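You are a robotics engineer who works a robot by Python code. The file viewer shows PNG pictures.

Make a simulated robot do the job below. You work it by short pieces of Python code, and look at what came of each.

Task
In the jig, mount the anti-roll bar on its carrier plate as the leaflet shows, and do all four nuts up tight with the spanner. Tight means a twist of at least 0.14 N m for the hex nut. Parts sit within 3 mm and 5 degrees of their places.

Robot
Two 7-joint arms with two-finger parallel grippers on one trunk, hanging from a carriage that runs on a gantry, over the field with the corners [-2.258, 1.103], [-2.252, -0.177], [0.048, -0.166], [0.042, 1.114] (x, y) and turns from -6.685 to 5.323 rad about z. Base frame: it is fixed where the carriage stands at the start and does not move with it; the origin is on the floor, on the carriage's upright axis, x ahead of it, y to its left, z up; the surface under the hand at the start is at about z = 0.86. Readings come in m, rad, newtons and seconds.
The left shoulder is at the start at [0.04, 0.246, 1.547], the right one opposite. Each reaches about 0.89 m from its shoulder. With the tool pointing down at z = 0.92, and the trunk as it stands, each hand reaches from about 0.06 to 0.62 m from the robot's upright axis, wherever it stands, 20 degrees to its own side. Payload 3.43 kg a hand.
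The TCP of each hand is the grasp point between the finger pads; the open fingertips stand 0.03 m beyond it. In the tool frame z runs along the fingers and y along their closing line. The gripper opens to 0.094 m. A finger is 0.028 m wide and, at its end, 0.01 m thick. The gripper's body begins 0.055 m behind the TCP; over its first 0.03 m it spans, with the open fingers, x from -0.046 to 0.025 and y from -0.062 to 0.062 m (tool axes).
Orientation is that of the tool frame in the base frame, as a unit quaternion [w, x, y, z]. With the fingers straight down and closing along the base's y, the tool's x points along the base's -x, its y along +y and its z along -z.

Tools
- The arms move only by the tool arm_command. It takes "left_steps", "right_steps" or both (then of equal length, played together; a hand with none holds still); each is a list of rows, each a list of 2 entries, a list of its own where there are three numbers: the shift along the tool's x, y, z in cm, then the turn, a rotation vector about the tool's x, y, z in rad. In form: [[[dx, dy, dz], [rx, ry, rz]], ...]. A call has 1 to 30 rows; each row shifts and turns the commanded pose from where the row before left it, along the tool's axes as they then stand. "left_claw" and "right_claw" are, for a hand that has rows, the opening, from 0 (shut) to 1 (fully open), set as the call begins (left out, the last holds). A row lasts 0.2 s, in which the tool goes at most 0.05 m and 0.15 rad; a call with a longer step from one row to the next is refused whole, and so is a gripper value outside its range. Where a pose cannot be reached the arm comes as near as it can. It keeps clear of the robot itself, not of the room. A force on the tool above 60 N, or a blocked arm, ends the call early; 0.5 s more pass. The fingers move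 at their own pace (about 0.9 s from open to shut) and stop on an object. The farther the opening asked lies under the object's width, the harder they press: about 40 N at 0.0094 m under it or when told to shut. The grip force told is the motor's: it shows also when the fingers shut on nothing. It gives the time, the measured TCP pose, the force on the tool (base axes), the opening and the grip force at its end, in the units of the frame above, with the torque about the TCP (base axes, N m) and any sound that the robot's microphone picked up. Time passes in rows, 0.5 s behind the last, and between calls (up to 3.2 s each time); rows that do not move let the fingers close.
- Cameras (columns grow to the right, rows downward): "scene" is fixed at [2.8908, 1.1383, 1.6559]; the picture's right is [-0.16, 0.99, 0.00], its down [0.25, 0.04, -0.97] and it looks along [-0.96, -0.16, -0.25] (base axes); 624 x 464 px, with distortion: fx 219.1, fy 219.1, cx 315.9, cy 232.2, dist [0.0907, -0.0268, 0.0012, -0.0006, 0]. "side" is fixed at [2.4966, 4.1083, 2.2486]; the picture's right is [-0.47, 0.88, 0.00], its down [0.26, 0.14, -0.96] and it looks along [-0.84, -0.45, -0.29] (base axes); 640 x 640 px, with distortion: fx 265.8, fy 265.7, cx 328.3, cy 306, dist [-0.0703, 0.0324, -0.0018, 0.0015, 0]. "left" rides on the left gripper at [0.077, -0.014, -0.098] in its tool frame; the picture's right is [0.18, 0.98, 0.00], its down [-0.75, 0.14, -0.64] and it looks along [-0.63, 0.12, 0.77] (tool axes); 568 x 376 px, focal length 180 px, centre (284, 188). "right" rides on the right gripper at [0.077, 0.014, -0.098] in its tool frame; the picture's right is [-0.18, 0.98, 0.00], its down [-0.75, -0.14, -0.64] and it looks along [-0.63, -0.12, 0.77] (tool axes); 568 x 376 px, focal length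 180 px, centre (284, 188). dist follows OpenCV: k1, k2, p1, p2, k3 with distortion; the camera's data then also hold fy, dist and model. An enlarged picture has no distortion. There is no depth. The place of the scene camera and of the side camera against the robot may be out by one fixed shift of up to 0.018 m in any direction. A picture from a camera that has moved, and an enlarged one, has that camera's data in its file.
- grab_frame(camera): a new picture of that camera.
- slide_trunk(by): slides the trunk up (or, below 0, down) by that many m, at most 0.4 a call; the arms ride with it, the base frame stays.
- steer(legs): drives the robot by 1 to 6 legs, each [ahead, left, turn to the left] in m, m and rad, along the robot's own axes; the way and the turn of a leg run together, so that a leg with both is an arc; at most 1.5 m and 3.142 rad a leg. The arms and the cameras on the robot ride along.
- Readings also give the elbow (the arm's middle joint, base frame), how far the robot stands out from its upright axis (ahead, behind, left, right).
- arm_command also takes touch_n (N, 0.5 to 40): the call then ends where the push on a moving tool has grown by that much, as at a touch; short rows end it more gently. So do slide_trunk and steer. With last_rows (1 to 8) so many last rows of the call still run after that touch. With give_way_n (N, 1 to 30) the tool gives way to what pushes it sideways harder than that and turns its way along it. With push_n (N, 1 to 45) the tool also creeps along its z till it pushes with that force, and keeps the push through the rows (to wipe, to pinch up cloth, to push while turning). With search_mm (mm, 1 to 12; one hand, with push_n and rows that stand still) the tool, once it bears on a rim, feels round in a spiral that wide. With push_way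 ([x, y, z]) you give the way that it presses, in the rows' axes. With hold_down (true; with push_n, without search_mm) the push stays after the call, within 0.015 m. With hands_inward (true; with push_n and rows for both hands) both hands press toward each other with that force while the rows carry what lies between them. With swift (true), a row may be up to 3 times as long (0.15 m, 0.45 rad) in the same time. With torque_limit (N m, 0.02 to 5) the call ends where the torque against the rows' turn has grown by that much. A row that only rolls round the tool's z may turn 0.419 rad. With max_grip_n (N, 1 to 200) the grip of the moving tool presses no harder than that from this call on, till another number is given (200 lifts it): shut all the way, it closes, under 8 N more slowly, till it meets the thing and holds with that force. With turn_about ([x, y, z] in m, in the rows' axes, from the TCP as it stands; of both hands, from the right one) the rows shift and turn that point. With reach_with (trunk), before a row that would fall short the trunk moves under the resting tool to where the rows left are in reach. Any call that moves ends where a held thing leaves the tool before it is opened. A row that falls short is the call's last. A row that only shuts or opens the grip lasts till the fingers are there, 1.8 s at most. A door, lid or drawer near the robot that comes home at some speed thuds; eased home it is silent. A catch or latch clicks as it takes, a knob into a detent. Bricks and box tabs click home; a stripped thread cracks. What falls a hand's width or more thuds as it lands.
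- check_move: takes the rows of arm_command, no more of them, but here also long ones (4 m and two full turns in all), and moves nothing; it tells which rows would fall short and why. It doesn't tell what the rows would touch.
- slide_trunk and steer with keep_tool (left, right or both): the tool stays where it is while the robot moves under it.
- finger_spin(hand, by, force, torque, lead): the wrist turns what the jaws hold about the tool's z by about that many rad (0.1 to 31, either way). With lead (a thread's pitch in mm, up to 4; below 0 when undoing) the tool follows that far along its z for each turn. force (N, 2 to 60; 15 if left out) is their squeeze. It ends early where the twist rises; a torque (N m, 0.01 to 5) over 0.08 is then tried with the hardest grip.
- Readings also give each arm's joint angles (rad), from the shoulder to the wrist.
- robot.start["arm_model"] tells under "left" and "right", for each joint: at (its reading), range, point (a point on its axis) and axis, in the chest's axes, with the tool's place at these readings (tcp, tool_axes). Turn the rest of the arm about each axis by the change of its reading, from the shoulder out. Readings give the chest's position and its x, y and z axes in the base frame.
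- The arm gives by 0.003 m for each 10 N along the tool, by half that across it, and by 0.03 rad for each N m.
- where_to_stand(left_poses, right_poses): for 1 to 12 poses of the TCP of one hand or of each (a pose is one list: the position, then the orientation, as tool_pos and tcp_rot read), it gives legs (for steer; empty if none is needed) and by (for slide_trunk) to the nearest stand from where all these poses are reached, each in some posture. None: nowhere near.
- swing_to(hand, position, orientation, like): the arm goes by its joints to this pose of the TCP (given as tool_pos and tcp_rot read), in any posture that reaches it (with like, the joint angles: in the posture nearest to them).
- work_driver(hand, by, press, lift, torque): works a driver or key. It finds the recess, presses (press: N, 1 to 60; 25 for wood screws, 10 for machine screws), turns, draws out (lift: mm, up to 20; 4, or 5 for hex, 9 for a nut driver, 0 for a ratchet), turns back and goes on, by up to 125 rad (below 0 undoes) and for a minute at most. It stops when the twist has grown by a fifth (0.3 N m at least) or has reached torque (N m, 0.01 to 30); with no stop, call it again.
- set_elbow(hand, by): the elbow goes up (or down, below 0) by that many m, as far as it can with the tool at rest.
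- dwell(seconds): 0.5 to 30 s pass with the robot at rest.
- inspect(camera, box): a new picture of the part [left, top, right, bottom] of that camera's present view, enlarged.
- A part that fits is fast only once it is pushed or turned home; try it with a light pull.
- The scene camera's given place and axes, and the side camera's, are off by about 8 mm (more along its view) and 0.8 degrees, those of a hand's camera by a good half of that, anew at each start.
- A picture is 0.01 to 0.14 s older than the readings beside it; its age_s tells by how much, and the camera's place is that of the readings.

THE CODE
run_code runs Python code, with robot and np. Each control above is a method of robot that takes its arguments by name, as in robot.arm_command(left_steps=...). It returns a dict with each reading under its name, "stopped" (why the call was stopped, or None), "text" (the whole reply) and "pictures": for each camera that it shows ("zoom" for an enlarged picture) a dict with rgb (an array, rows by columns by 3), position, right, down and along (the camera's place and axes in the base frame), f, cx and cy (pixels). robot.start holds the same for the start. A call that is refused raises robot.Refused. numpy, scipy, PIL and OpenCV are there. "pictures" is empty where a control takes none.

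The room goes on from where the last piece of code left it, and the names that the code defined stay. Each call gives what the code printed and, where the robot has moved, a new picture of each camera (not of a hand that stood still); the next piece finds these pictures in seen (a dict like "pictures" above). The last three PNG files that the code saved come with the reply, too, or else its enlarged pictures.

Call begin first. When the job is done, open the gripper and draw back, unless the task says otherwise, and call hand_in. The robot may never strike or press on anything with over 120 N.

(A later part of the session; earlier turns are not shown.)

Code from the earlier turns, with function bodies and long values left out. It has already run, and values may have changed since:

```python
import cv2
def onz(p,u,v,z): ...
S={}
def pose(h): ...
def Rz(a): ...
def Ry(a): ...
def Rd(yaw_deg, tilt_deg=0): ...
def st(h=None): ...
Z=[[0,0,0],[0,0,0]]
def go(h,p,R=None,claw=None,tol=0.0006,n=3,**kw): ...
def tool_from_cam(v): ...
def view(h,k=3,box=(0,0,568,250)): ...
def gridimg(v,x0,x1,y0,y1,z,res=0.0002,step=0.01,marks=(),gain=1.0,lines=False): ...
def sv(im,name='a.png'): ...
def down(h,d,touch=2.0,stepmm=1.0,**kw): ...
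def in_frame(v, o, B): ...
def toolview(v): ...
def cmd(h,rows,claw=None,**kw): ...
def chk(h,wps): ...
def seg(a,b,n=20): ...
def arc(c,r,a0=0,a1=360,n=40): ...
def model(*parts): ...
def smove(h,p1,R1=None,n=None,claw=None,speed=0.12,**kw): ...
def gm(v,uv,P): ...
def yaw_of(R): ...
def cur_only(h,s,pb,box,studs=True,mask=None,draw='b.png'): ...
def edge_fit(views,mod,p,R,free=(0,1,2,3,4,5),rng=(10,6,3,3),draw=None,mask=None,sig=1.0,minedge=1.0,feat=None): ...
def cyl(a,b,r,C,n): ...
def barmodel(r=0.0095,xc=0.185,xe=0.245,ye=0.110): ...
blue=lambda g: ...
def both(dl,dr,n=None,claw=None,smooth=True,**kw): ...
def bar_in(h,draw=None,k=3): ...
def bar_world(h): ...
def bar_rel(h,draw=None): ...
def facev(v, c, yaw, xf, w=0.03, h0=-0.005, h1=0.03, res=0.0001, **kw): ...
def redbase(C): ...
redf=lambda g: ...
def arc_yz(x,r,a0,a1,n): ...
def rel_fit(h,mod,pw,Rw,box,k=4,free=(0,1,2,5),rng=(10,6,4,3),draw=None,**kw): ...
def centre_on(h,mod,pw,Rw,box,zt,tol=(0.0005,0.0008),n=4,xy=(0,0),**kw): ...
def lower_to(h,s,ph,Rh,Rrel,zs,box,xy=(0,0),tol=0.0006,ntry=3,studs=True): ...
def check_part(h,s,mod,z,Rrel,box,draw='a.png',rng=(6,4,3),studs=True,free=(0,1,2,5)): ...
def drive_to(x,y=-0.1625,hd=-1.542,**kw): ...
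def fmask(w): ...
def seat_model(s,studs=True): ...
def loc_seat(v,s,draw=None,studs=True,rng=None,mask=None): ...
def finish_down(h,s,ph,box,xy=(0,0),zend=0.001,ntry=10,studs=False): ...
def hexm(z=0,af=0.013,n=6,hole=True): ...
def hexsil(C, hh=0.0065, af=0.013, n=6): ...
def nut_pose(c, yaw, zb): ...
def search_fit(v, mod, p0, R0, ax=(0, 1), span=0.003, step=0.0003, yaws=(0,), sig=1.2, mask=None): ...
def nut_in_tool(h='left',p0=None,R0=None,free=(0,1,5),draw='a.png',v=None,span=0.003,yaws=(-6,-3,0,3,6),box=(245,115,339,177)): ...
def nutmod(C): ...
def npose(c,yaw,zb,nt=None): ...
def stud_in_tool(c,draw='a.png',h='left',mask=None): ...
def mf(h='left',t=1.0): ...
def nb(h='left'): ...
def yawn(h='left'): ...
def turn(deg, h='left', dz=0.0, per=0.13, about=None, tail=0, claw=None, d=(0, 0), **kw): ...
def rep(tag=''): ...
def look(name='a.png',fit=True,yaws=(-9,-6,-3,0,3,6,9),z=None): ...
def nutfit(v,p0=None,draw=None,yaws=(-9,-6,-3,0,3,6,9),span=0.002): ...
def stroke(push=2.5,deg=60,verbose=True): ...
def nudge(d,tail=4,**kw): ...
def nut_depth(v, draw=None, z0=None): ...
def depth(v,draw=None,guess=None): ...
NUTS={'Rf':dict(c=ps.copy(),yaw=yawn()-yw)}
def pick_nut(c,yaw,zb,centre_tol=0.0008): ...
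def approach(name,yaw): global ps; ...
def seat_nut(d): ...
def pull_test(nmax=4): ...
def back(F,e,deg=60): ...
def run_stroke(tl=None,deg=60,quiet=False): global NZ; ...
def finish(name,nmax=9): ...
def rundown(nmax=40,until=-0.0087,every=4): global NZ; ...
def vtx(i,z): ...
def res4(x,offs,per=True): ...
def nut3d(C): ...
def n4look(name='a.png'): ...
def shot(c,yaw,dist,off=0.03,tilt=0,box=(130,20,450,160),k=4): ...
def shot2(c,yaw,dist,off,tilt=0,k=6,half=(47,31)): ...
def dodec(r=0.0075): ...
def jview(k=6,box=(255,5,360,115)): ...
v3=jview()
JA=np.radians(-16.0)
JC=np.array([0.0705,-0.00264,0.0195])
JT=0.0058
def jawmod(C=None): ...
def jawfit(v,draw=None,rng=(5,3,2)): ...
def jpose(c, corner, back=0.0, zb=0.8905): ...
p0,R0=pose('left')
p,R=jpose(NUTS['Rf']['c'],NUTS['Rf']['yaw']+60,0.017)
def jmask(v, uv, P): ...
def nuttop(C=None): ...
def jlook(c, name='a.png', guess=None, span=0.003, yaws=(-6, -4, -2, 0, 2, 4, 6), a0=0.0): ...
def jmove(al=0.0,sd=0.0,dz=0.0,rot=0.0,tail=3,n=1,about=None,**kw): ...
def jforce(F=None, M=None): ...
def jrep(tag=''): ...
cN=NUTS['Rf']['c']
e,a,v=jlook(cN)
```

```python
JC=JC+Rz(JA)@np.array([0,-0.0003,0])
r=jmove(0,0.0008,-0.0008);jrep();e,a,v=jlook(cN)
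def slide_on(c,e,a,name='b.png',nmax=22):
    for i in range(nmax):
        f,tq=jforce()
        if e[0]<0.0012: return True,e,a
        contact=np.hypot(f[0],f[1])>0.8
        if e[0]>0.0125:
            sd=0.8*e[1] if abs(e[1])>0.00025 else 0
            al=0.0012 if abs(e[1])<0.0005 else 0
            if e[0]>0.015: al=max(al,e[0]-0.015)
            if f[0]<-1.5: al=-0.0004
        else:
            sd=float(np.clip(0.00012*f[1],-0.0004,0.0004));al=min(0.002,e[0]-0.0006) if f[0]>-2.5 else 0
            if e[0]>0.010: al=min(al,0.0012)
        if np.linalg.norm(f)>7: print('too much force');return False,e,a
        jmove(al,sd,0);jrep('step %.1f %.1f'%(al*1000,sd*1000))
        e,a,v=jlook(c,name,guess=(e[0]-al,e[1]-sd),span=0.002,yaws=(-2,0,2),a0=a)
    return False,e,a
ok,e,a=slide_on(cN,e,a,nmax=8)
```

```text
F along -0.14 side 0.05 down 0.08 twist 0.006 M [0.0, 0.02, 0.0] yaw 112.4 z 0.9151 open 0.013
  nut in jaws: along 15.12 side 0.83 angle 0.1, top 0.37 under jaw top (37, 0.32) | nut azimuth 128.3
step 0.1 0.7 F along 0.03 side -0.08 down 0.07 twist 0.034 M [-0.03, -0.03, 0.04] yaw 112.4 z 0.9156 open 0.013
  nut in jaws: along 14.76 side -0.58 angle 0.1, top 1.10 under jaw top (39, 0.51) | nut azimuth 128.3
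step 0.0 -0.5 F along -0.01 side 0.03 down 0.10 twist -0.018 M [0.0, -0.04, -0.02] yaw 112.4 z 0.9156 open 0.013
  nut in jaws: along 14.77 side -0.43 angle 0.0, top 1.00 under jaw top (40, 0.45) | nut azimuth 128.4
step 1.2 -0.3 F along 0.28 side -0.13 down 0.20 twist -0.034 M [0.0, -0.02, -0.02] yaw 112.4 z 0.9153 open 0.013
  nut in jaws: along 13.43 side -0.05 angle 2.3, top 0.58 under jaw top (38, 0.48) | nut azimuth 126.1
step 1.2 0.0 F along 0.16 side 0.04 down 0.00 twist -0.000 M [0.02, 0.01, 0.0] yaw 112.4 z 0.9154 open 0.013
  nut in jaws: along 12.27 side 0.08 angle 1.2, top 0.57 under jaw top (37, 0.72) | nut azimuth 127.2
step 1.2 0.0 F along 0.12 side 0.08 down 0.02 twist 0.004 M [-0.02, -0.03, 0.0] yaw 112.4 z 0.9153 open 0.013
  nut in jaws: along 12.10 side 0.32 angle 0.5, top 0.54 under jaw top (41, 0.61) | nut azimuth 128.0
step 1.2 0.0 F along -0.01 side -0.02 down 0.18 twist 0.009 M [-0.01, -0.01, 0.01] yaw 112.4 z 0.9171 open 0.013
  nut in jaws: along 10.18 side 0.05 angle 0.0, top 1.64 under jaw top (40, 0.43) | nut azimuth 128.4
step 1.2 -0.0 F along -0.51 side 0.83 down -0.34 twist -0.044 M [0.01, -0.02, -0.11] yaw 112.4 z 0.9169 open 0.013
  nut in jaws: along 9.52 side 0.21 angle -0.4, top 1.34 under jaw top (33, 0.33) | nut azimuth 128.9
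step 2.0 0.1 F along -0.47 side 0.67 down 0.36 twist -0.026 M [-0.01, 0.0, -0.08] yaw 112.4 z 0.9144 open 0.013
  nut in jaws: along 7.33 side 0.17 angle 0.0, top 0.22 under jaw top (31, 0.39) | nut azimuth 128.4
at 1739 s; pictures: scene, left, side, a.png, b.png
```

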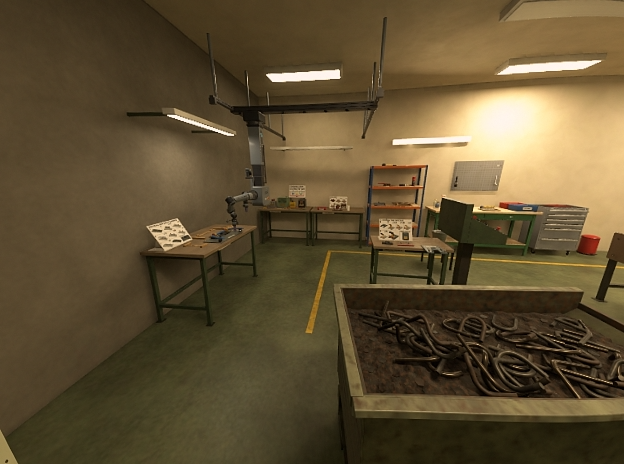

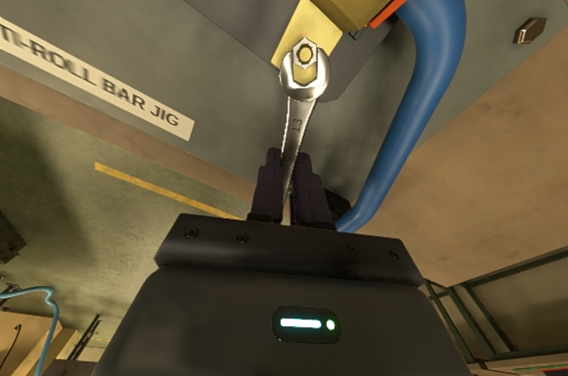

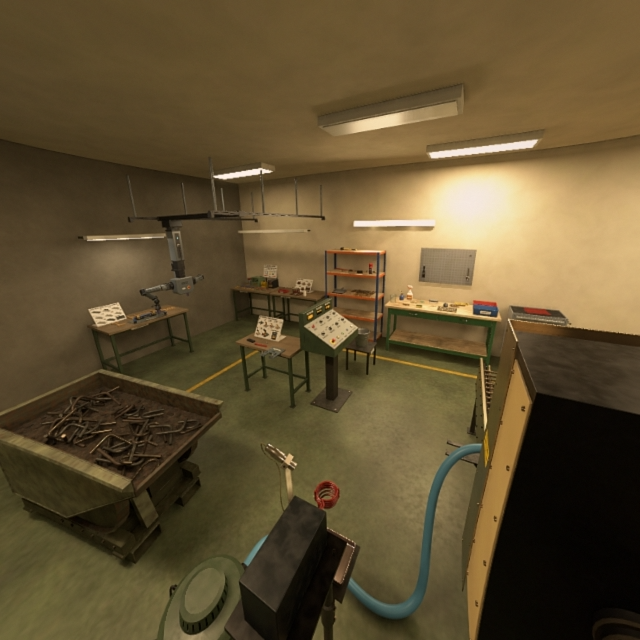

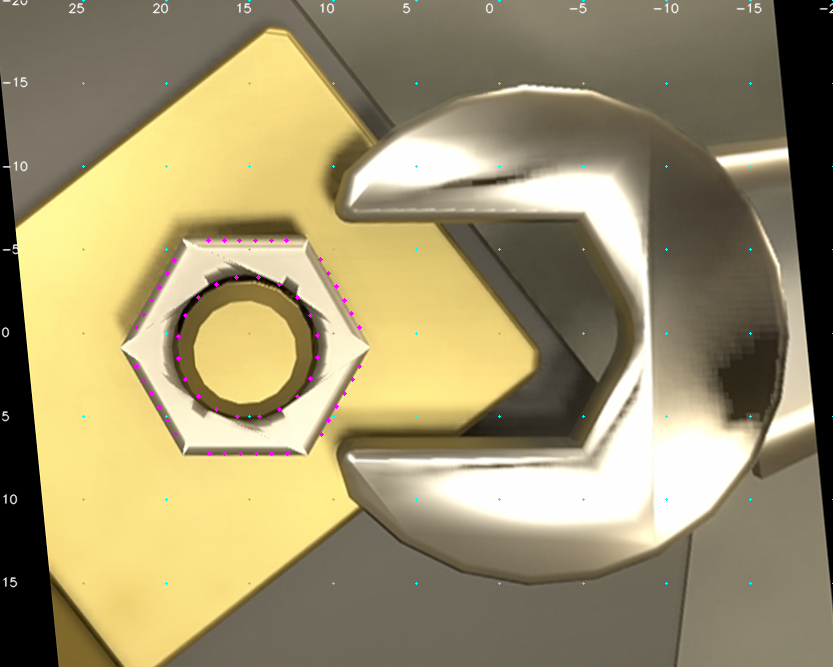

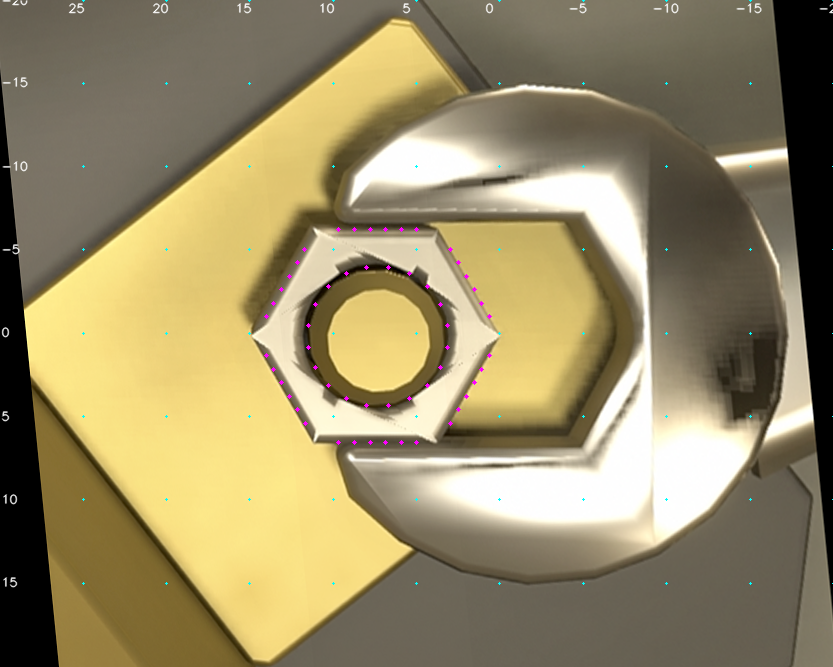

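```python
ok,e,a=slide_on(cN,e,a,nmax=6);print(ok)
def twist(n=4):
    Fs=[];Ms=[]
    for i in range(n):
        mf(t=0.6);Fs.append(S['left_mean force']);Ms.append(S['left_moment'])
    return jforce(np.mean(Fs,0),np.mean(Ms,0))
print(twist())
if ok:
    for i in range(4):
        f,tq=jforce()
        r=jmove(0,float(np.clip(0.00005*f[1],-0.0002,0.0002)),0,rot=1.5,n=2,about=JC+Rz(JA)@np.array([e[0],0,0.003]));f,tq=jrep('turn')
        f,tq=twist(3);print('   mean',f.round(2),'twist %.3f'%tq)
        e,a,v=jlook(cN,'a.png',guess=(e[0],0),span=0.0015,yaws=(-3,-1.5,0,1.5),a0=a)
        if tq>0.10: break
```

```text
step 2.0 0.1 F along 0.05 side 0.41 down 0.17 twist -0.023 M [0.01, 0.03, -0.05] yaw 112.4 z 0.9162 open 0.013
  nut in jaws: along 5.61 side 0.42 angle 0.5, top 1.06 under jaw top (35, 0.28) | nut azimuth 127.9
step 2.0 0.0 F along 0.18 side -0.39 down 0.04 twist 0.030 M [0.01, -0.01, 0.06] yaw 112.6 z 0.916 open 0.013
  nut in jaws: along 3.66 side -0.11 angle 0.2, top 1.12 under jaw top (33, 0.34) | nut azimuth 128.4
step 2.0 -0.0 F along -0.02 side -0.20 down 0.08 twist -0.024 M [0.03, -0.03, -0.01] yaw 112.4 z 0.9156 open 0.013
  nut in jaws: along 1.11 side 0.47 angle -0.1, top 0.70 under jaw top (32, 0.26) | nut azimuth 128.5
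True
(array([-0.0355,  0.0165, -0.0002]), np.float64(0.01172507167269419))
turn F along 0.09 side -1.35 down -0.07 twist -0.004 M [0.01, -0.07, 0.09] yaw 110.9 z 0.9151 open 0.013
   mean [-0.01 -1.07 -0.1 ] twist -0.004
  nut in jaws: along 1.51 side -0.04 angle -1.5, top 0.22 under jaw top (39, 0.74) | nut azimuth 128.4
turn F along 0.20 side -0.95 down 0.47 twist 0.012 M [0.0, -0.03, 0.08] yaw 109.3 z 0.9162 open 0.013
   mean [ 0.02 -0.93  0.29] twist 0.006
  nut in jaws: along 1.31 side -0.07 angle -2.6, top 1.05 under jaw top (32, 0.3) | nut azimuth 127.9
turn F along 0.49 side -2.39 down -0.06 twist -0.002 M [0.03, -0.08, 0.17] yaw 108.0 z 0.9156 open 0.013
   mean [ 0.45 -2.18 -0.11] twist 0.003
  nut in jaws: along 1.09 side 0.37 angle -2.3, top 0.60 under jaw top (36, 0.43) | nut azimuth 126.3
turn F along 1.01 side -2.63 down 0.82 twist 0.003 M [0.06, -0.06, 0.2] yaw 106.8 z 0.915 open 0.013
   mean [ 0.72 -2.64  0.63] twist 0.000
  nut in jaws: along 1.35 side 0.03 angle -2.3, top 0.26 under jaw top (30, 0.3) | nut azimuth 125.0
at 1756 s; pictures: scene, left, side, b.png, a.png
```

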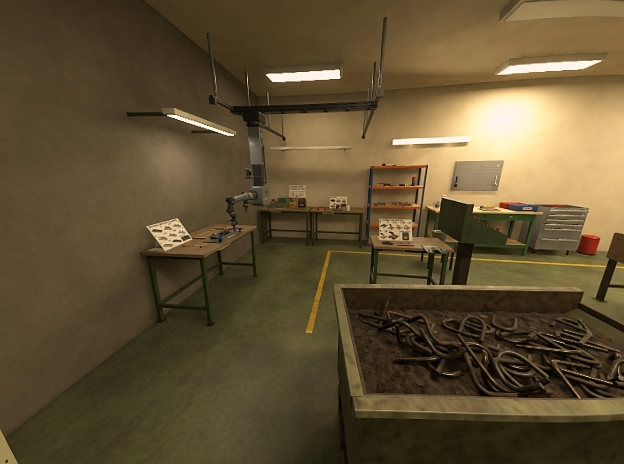

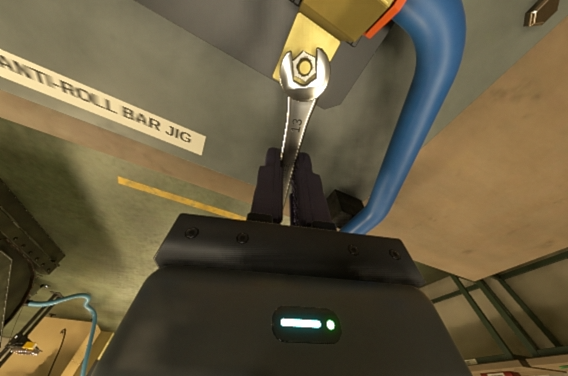

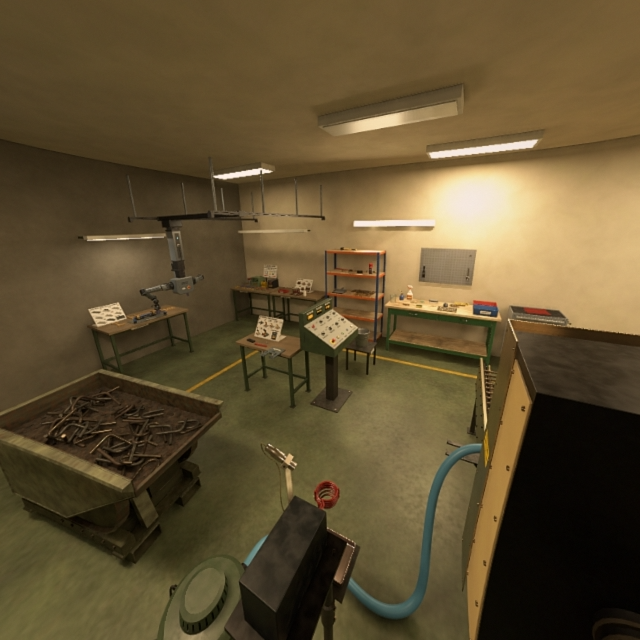

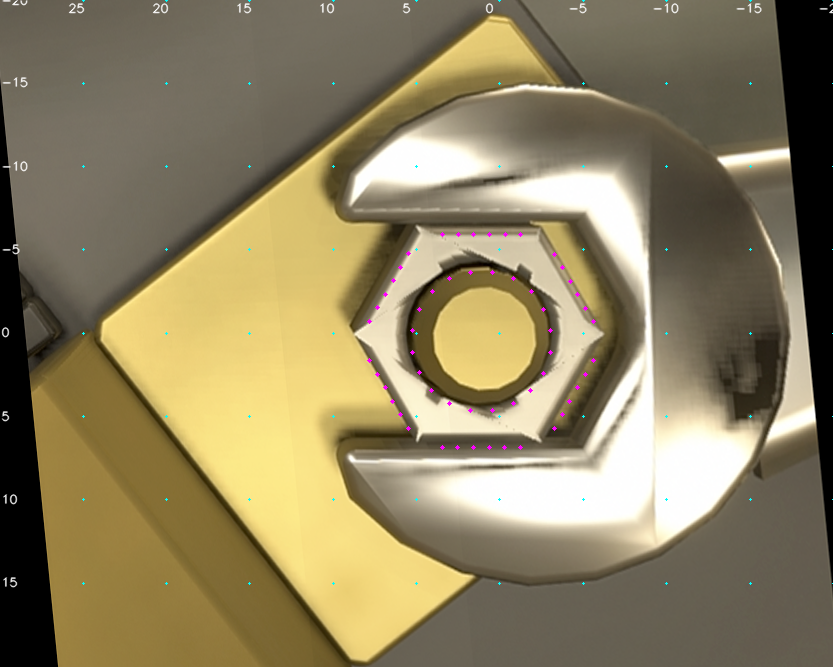

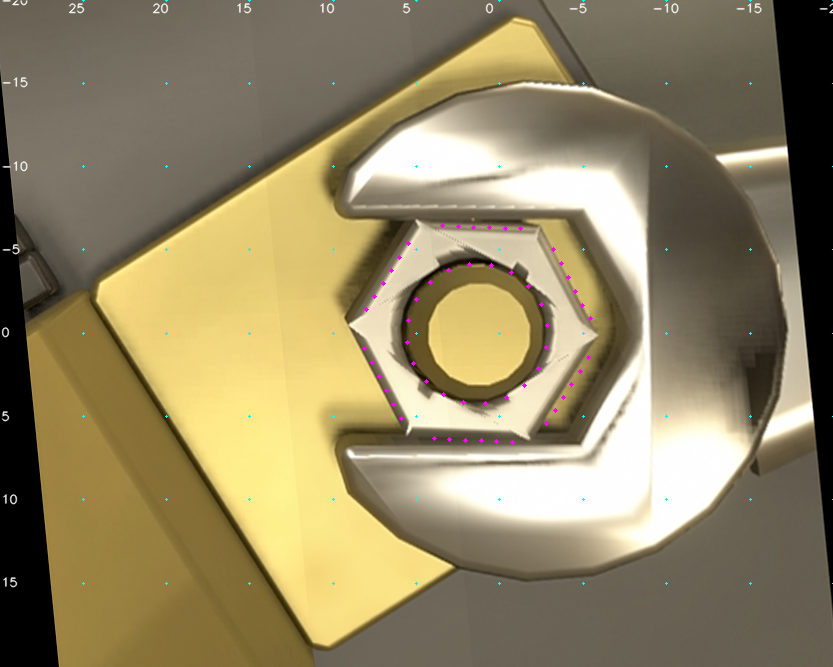

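```python
TL=[]
def tstep(rot,look_=True,n=3,name='a.png'):
    global e,a
    f,tq=jforce()
    r=jmove(float(np.clip(0.00008*f[0],-0.0002,0.0002)),float(np.clip(0.00018*f[1],-0.0005,0.0005)),float(np.clip(0.0001*f[2],-0.0002,0.0002)),rot=rot,n=2,tail=2,about=JC+Rz(JA)@np.array([e[0],0,0.003]))
    f0,tq0=jforce();f,tq=twist(n)
    print('turn %.1f: yaw %.1f  first %.3f  mean twist %.3f'%(rot,yawn(),tq0,tq),'F',f.round(2))
    if look_: e,a,v=jlook(cN,name,guess=(e[0],0),span=0.0012,yaws=(-3,-1.5,0,1.5),a0=a if abs(a)<6 else 0)
    TL.append((yawn(),tq0,tq,yawn()-np.degrees(JA)-a));return f,tq,tq0
for i in range(8):
    f,tq,tq0=tstep(2.0)
    if max(tq,tq0-0.03)>0.10 or np.linalg.norm(f)>7: break
```

```text
turn 2.0: yaw 104.4  first 0.059  mean twist -0.009 F [ 0.23 -1.1  -0.42]
  nut in jaws: along 1.64 side 0.02 angle -2.5, top 0.17 under jaw top (29, 0.17) | nut azimuth 122.9
turn 2.0: yaw 102.3  first -0.008  mean twist 0.003 F [-0.05  0.03  0.11]
  nut in jaws: along 0.86 side -0.41 angle -1.9, top 0.43 under jaw top (35, 0.39) | nut azimuth 120.2
turn 2.0: yaw 100.5  first -0.019  mean twist 0.000 F [-0.05 -0.59  0.05]
  nut in jaws: along 0.82 side -0.42 angle -2.2, top 0.20 under jaw top (36, 0.47) | nut azimuth 118.7
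turn 2.0: yaw 98.4  first 0.005  mean twist 0.002 F [-0.41 -1.58  0.32]
  nut in jaws: along 0.31 side 0.04 angle -0.9, top 0.39 under jaw top (30, 0.42) | nut azimuth 115.2
turn 2.0: yaw 96.5  first 0.008  mean twist -0.022 F [ 0.32 -1.06 -0.04]
  nut in jaws: along 0.01 side -0.34 angle -2.2, top 0.61 under jaw top (30, 0.73) | nut azimuth 114.7
turn 2.0: yaw 94.1  first -0.035  mean twist -0.015 F [ 0.26 -0.45 -0.19]
  nut in jaws: along 1.00 side -0.26 angle -2.3, top -0.55 under jaw top (28, 0.31) | nut azimuth 112.3
turn 2.0: yaw 92.4  first 0.031  mean twist 0.007 F [ 0.25 -0.38  0.21]
  nut in jaws: along 1.68 side 0.10 angle -2.9, top 0.98 under jaw top (31, 0.35) | nut azimuth 111.3
turn 2.0: yaw 90.2  first -0.016  mean twist -0.017 F [-0.1   0.5  -0.06]
  nut in jaws: along 1.66 side -0.36 angle 1.6, top 0.20 under jaw top (34, 0.64) | nut azimuth 104.6
at 1778 s; pictures: scene, left, side, a.png
```

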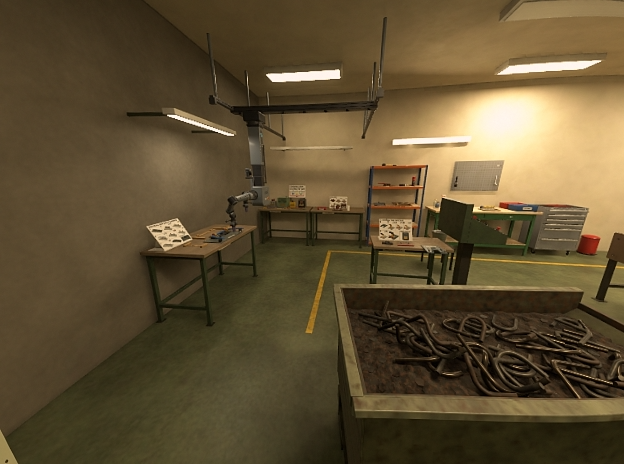

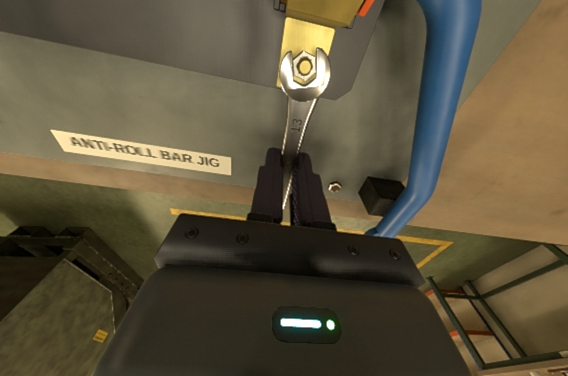

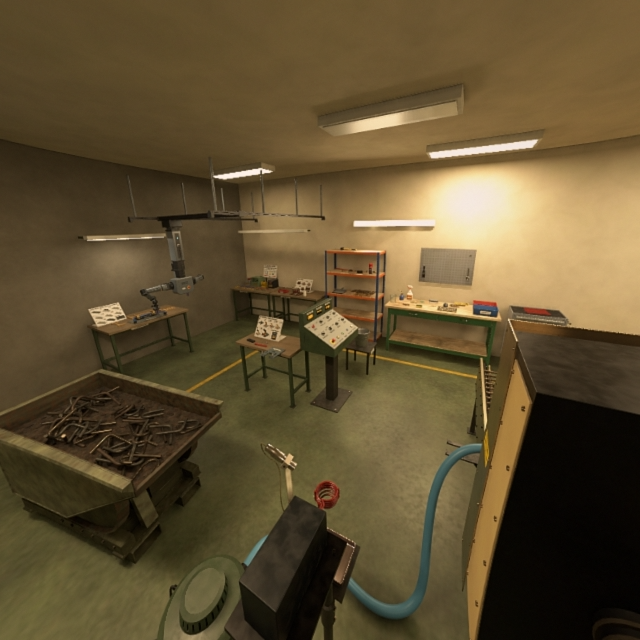

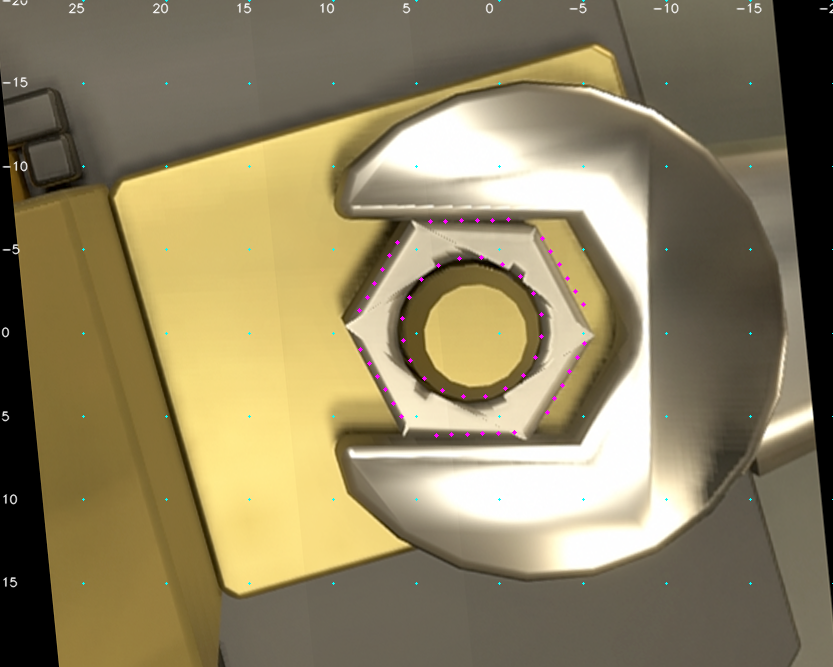

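```python
AB=lambda:JC+Rz(JA)@np.array([e[0],0,0.003])
r=jmove(0,0,0,rot=-2.0,n=2,about=AB());jrep('eased')
r=jmove(0,0.0012,0,rot=0.3,n=6,tail=3,about=AB(),torque_limit=0.06);jrep('side test');print(r['stopped'])
f,tq=twist(3);print(f,tq)
```

```text
eased F along 0.36 side 0.56 down -0.34 twist -0.028 M [0.0, 0.03, -0.06] yaw 92.1 z 0.9159 open 0.013
side test F along 0.62 side -1.53 down 0.29 twist -0.005 M [-0.03, -0.04, 0.11] yaw 92.3 z 0.9159 open 0.013
None
[ 0.4634 -2.2094 -0.1412] 0.004054828326942789
at 1783 s; pictures: scene, side
```

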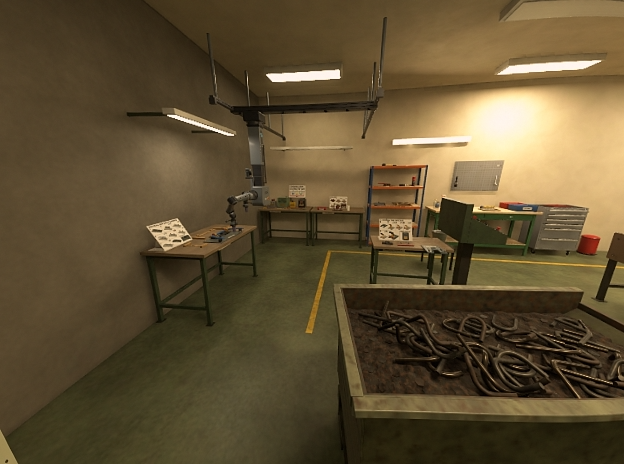

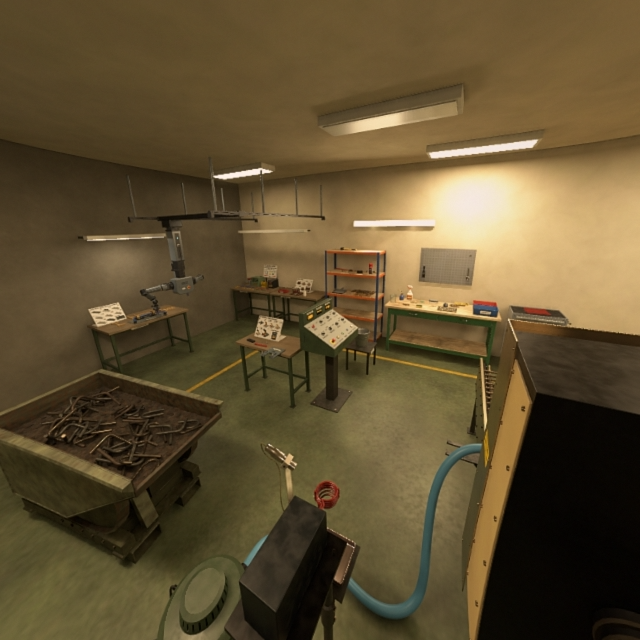

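```python
r=jmove(0,-0.0006,0);jrep('centred')
def lturn(deg,lim,per=1.0,tail=0):
    y0=yawn();r=jmove(0,0,0,rot=deg,n=int(np.ceil(abs(deg)/per)),tail=tail,about=AB(),torque_limit=lim)
    f,tq=jforce(np.array(S['left_ft_force']),np.array(S['left_moment']))
    print('limit %.2f: turned %.1f of %.1f, yaw %.1f'%(lim,((y0-yawn()+180)%360)-180,deg,yawn()),'STOP' if r['stopped'] else 'ran','| at end twist %.3f'%tq,'F',f.round(1),'M',S['left_moment'])
    return r
r=lturn(6,0.05);f,tq=twist(3);print(f,tq)
e,a,v=jlook(cN,'a.png',guess=(e[0],0),span=0.0012,yaws=(-3,-1.5,0,1.5),a0=-1.5)
```

```text
centred F along 0.23 side -1.45 down 0.21 twist -0.043 M [-0.02, -0.02, 0.06] yaw 92.3 z 0.9156 open 0.013
   >> stopped in row 4 (left hand): the torque grew by the amount asked; the commanded pose is now the measured one
limit 0.05: turned 2.5 of 6.0, yaw 89.8 STOP | at end twist -0.009 F [ 0.3 -0.6  0.1] M [0.01, 0.0, 0.04]
[-0.0901 -0.1602  0.1867] -0.012838131779617266
  nut in jaws: along 1.27 side -0.33 angle -2.4, top -0.35 under jaw top (46, 0.38) | nut azimuth 108.1
at 1787 s; pictures: scene, left, side, a.png
```

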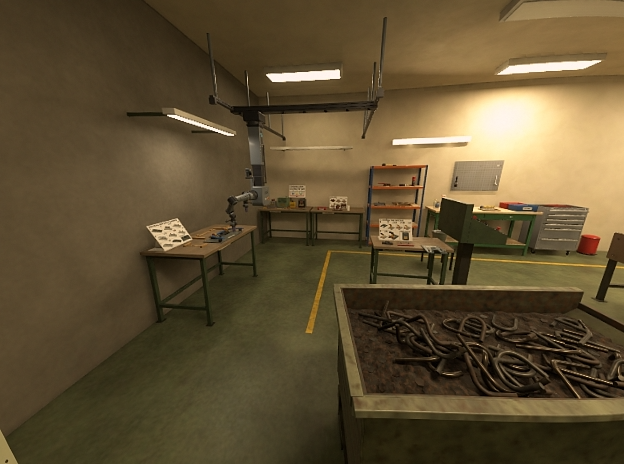

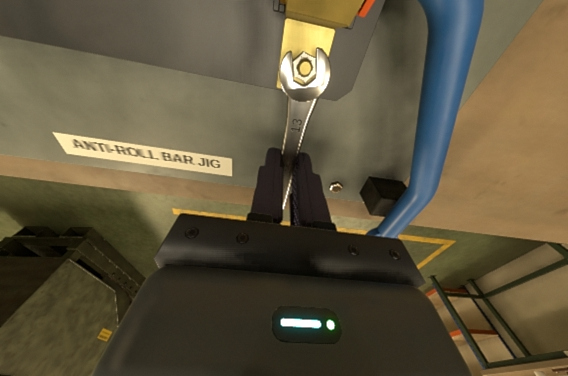

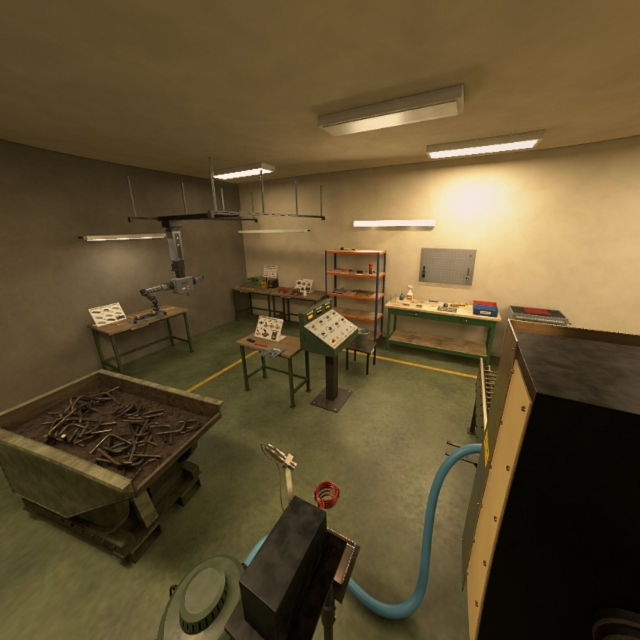

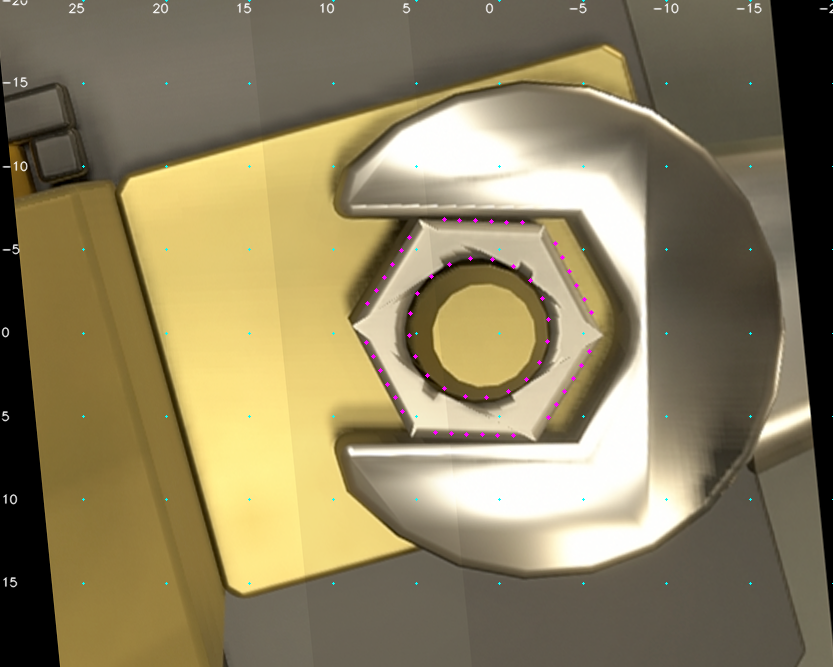

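```python
for lim in(0.08,0.11,0.14,0.17,0.20):
    r=lturn(4,lim,per=0.8)
    if not r['stopped']: break
f,tq=twist(3);print(f,tq)
e,a,v=jlook(cN,'a.png',guess=(e[0],0),span=0.0012,yaws=(-3,-1.5,0,1.5),a0=-1.5)
```

```text
>> stopped in row 3 (left hand): the torque grew by the amount asked; the commanded pose is now the measured one
limit 0.08: turned 0.8 of 4.0, yaw 88.9 STOP | at end twist 0.013 F [ 0.2 -0.   1.2] M [0.01, -0.01, 0.02]
limit 0.11: turned 4.1 of 4.0, yaw 84.9 ran | at end twist 0.109 F [1.2 1.2 2.2] M [0.08, -0.01, 0.05]
[0.1527 0.6778 0.4891] -0.009474363499225619
  nut in jaws: along 1.73 side -0.01 angle -2.4, top 0.15 under jaw top (40, 0.47) | nut azimuth 103.3
at 1791 s; pictures: scene, left, side, a.png
```

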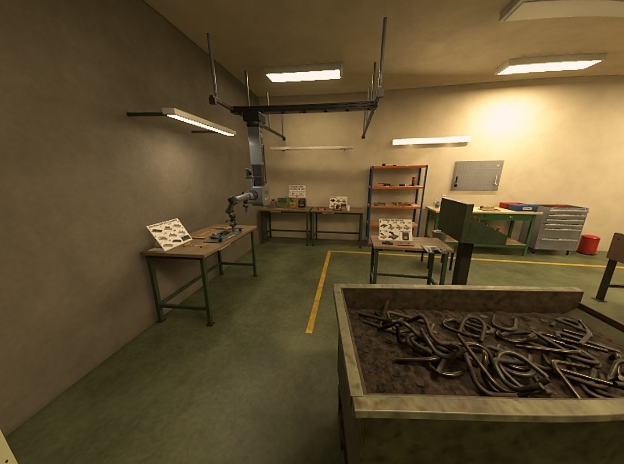

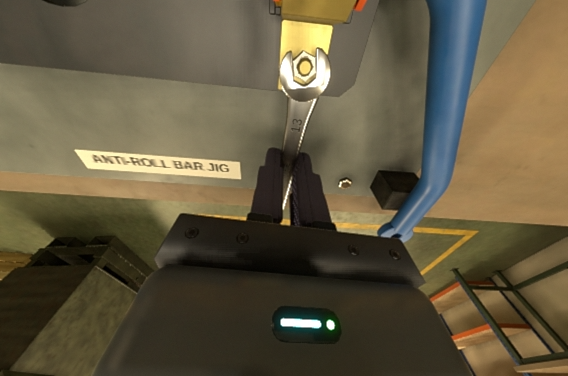

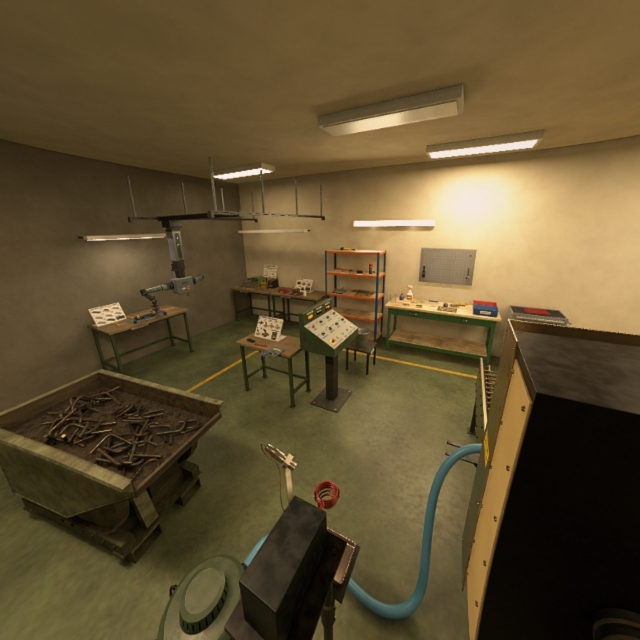

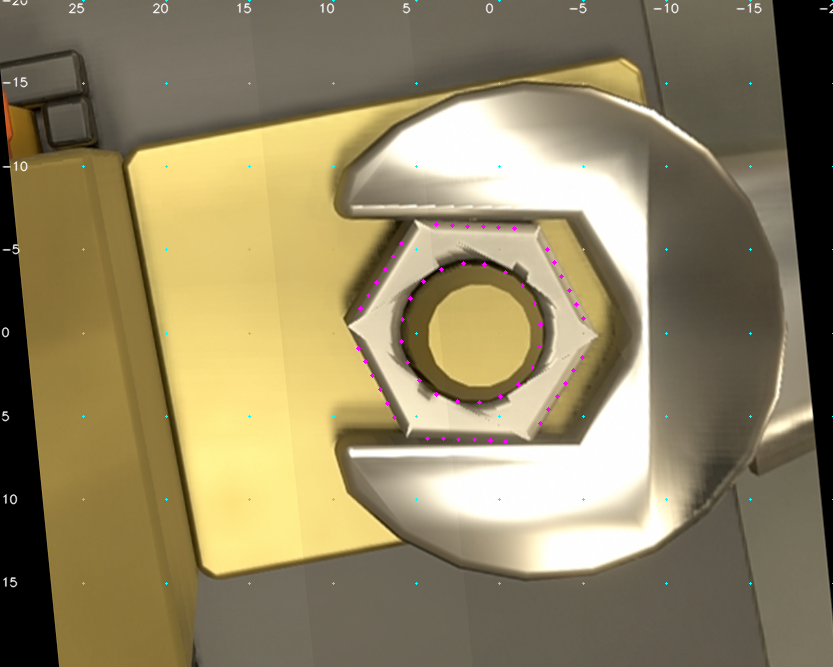

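```python
CURVE={'Rf':[(128.4,0.05)]}
def relieve():
    global e,a
    mf(t=0.6);f,tq=jforce()
    d=[float(np.clip(0.00008*f[0],-0.0002,0.0002)+np.clip(0.4*(e[0]-0.001),-0.0004,0.0004)),float(np.clip(0.00018*f[1],-0.0005,0.0005)),float(np.clip(0.0001*f[2]+0.3*(e[2]-0.0005),-0.0004,0.0004))]
    if np.linalg.norm(d)>0.00015: jmove(*d,tail=1)
    return f
def tighten(name,lims,ymin,seg_=8,per=0.8):
    # turn until each limit trips; ymin: the hand's yaw not to be passed
    global e,a
    lims=list(lims)
    while lims:
        room=((yawn()-ymin+180)%360)-180
        if room<1.5: print('out of swing');return lims
        f=relieve()
        if np.linalg.norm(f)>7: print('force',f);return lims
        r=lturn(min(seg_,room),lims[0],per=per)
        if r['short']: return lims
        e,a,v=jlook(cN,'a.png',guess=(e[0],0),span=0.0012,yaws=(-3.5,-2.5,-1.5),a0=0)
        if r['stopped']:
            if 'torque' not in r['stopped']: return lims
            CURVE[name].append((round(yawn()+18.4,1),lims.pop(0)))
    return lims
left=tighten('Rf',[0.11,0.13,0.15,0.17,0.19,0.21],42);print(left,CURVE)
```

```text
limit 0.11: turned 7.8 of 8.0, yaw 77.1 ran | at end twist 0.127 F [3.5 1.4 1.7] M [0.05, -0.06, 0.09]
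  nut in jaws: along 0.56 side 0.27 angle 0.3, top -0.52 under jaw top (41, 0.85) | nut azimuth 92.8
limit 0.11: turned 8.0 of 8.0, yaw 69.1 ran | at end twist 0.103 F [-3.1  0.2  0.5] M [0.11, -0.05, 0.04]
  nut in jaws: along 1.85 side -0.29 angle 1.3, top -0.01 under jaw top (33, 0.84) | nut azimuth 83.8
limit 0.11: turned 7.9 of 8.0, yaw 61.2 ran | at end twist 0.110 F [3.3 1.8 0.3] M [-0.03, -0.06, 0.04]
  nut in jaws: along 0.40 side 0.00 angle -3.0, top 0.20 under jaw top (34, 0.33) | nut azimuth 80.2
   >> stopped in row 10 (left hand): the torque grew by the amount asked; the commanded pose is now the measured one
limit 0.11: turned 7.0 of 8.0, yaw 54.1 STOP | at end twist -0.034 F [-0.5 -0.3  0.5] M [-0.01, 0.0, -0.02]
  nut in jaws: along 0.17 side -0.59 angle -1.9, top -1.27 under jaw top (22, 0.52) | nut azimuth 72.0
   >> stopped in row 3 (left hand): the torque grew by the amount asked; the commanded pose is now the measured one
limit 0.13: turned 0.8 of 8.0, yaw 53.5 STOP | at end twist 0.041 F [ 0.8  0.4 -0.3] M [-0.04, -0.01, 0.03]
  nut in jaws: along 0.12 side -0.57 angle 4.0, top -0.25 under jaw top (26, 0.45) | nut azimuth 65.5
   >> stopped in row 3 (left hand): the torque grew by the amount asked; the commanded pose is now the measured one
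limit 0.15: turned 0.8 of 8.0, yaw 52.9 STOP | at end twist -0.024 F [ 0.1 -0.   0.7] M [0.01, 0.02, -0.02]
  nut in jaws: along 0.63 side -0.02 angle 1.1, top -0.94 under jaw top (29, 0.64) | nut azimuth 67.7
   >> stopped in row 6 (left hand): the torque grew by the amount asked; the commanded pose is now the measured one
limit 0.17: turned 3.6 of 8.0, yaw 49.3 STOP | at end twist -0.010 F [ 0.7  0.  -0.1] M [0.05, 0.01, 0.0]
  nut in jaws: along 0.61 side -0.03 angle 0.3, top -0.44 under jaw top (35, 0.46) | nut azimuth 65.0
   >> stopped in row 5 (left hand): the torque grew by the amount asked; the commanded pose is now the measured one
limit 0.19: turned 2.4 of 7.3, yaw 47.1 STOP | at end twist -0.040 F [ 0.9 -0.2 -0.4] M [-0.02, -0.02, -0.01]
  nut in jaws: along 0.44 side 0.07 angle -0.0, top 0.64 under jaw top (27, 0.5) | nut azimuth 63.2
   >> stopped in row 3 (left hand): the torque grew by the amount asked; the commanded pose is now the measured one
limit 0.21: turned 1.6 of 5.1, yaw 45.5 STOP | at end twist 0.030 F [-0.  -0.   0.5] M [0.01, -0.03, 0.03]
  nut in jaws: along 0.26 side -1.18 angle -3.1, top 0.91 under jaw top (14, 0.54) | nut azimuth 64.7
[] {'Rf': [(128.4, 0.05), (np.float64(72.5), 0.11), (np.float64(71.9), 0.13), (np.float64(71.3), 0.15), (np.float64(67.7), 0.17), (np.float64(65.5), 0.19), (np.float64(63.9), 0.21)]}
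at 1821 s; pictures: scene, left, side, a.png
```

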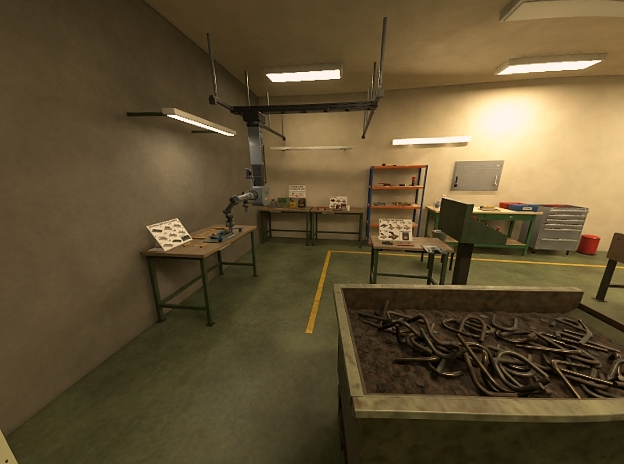

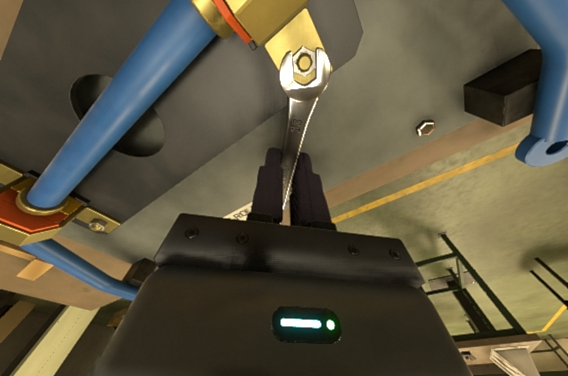

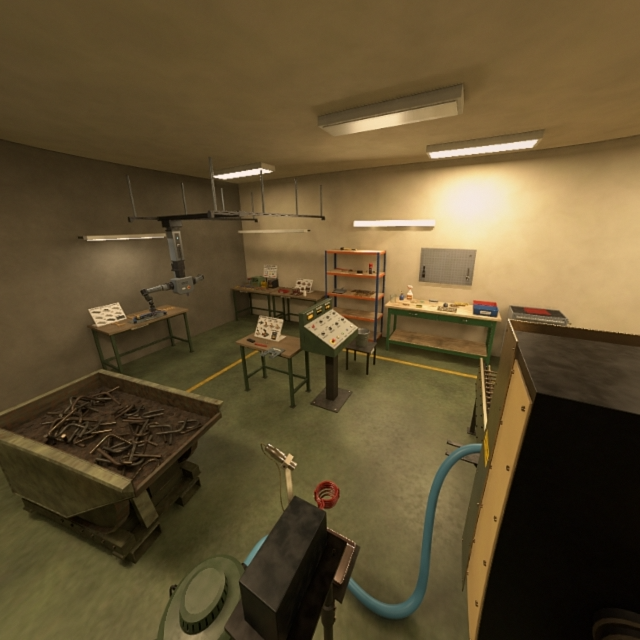

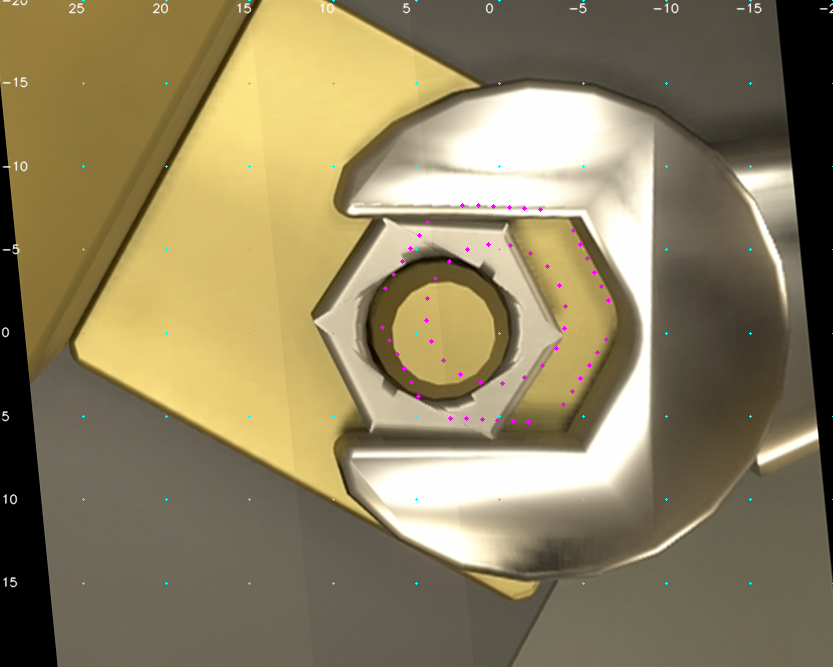

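```python
def jlook(c,name='a.png',guess=None,span=0.005,**kw):
    v=view('left',k=6,box=(258,0,352,104));tv=toolview(v);tp,tR=tool_from_cam(v)
    g=tR.T@(np.array([c[0],c[1],0.8958])-tp);z=g[2]
    if guess is not None: g[:2]=(JC+Rz(JA)@np.array([guess[0],guess[1],0]))[:2]
    F=np.diag([1.,-1,-1]);sm=model(arc([0,0,0.0033],0.00305,n=28),arc([0,0,0],0.0042,n=20))
    sc,p,R=search_fit(tv,sm,g,F,span=span,step=0.0002)
    p,R,q=edge_fit(tv,model(arc([0,0,0.0033],0.00305,n=28)),p,F,free=(0,1),rng=(2,2))
    hm=hexm(z=-0.0002,af=0.0128,n=8);keep=np.abs(hm[1][:,0])<0.9;hm=(hm[0][keep],hm[1][keep])
    best=max((search_fit(tv,hm,p,Rz(JA+np.radians(y))@F,span=0.0002,step=0.0002)+(y,) for y in np.arange(-8,8.1,0.5)),key=lambda t:t[0])
    p2,R,q2=edge_fit(tv,hm,best[1],best[2],free=(0,1,5),rng=(2,2),mask=jmask)
    e=Rz(JA).T@(p-JC);a=np.degrees(np.arctan2(R[1,0],R[0,0])-JA)
    if name:
        B=Rz(JA);im=gridimg(in_frame(tv,JC,B),-0.02,0.03,-0.02,0.02,e[2],0.00006,step=0.005,gain=1.2)
        for x in((p+np.vstack([hm[0],sm[0][:28]*[1,1,0]])@R.T)-JC)@B: cv2.circle(im,(int((0.03-x[0])/0.00006),int((x[1]+0.02)/0.00006)),2,(255,0,255),-1)
        sv(im,name)
    print('  nut in jaws: along %.2f side %.2f angle %.1f, top %.2f under jaw top'%(e[0]*1000,e[1]*1000,a,e[2]*1000),q,q2,'| nut azimuth %.1f'%(yawn()-np.degrees(JA)-a));return e,a,v
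e,a,v=jlook(cN,'b.png',guess=(0.003,0))
r=jmove(0,0,0,rot=-1.5,n=2,about=AB());jrep('eased')
r=jmove(e[0]-0.001,0,0,n=3);jrep('home')
e,a,v=jlook(cN,'a.png',guess=(0.001,0))
```

```text
nut in jaws: along 3.73 side -0.27 angle -3.7, top 0.91 under jaw top (28, 0.69) (23, 0.27) | nut azimuth 65.2
eased F along 0.08 side 0.20 down 0.09 twist 0.022 M [-0.02, 0.03, 0.01] yaw 47.0 z 0.9165 open 0.013
home F along -0.06 side -1.13 down -0.34 twist -0.026 M [0.02, -0.04, 0.05] yaw 47.0 z 0.9161 open 0.013
  nut in jaws: along 0.72 side -0.38 angle -2.2, top 0.89 under jaw top (28, 0.57) (23, 0.31) | nut azimuth 65.2
at 1823 s; pictures: scene, left, side, b.png, a.png
```

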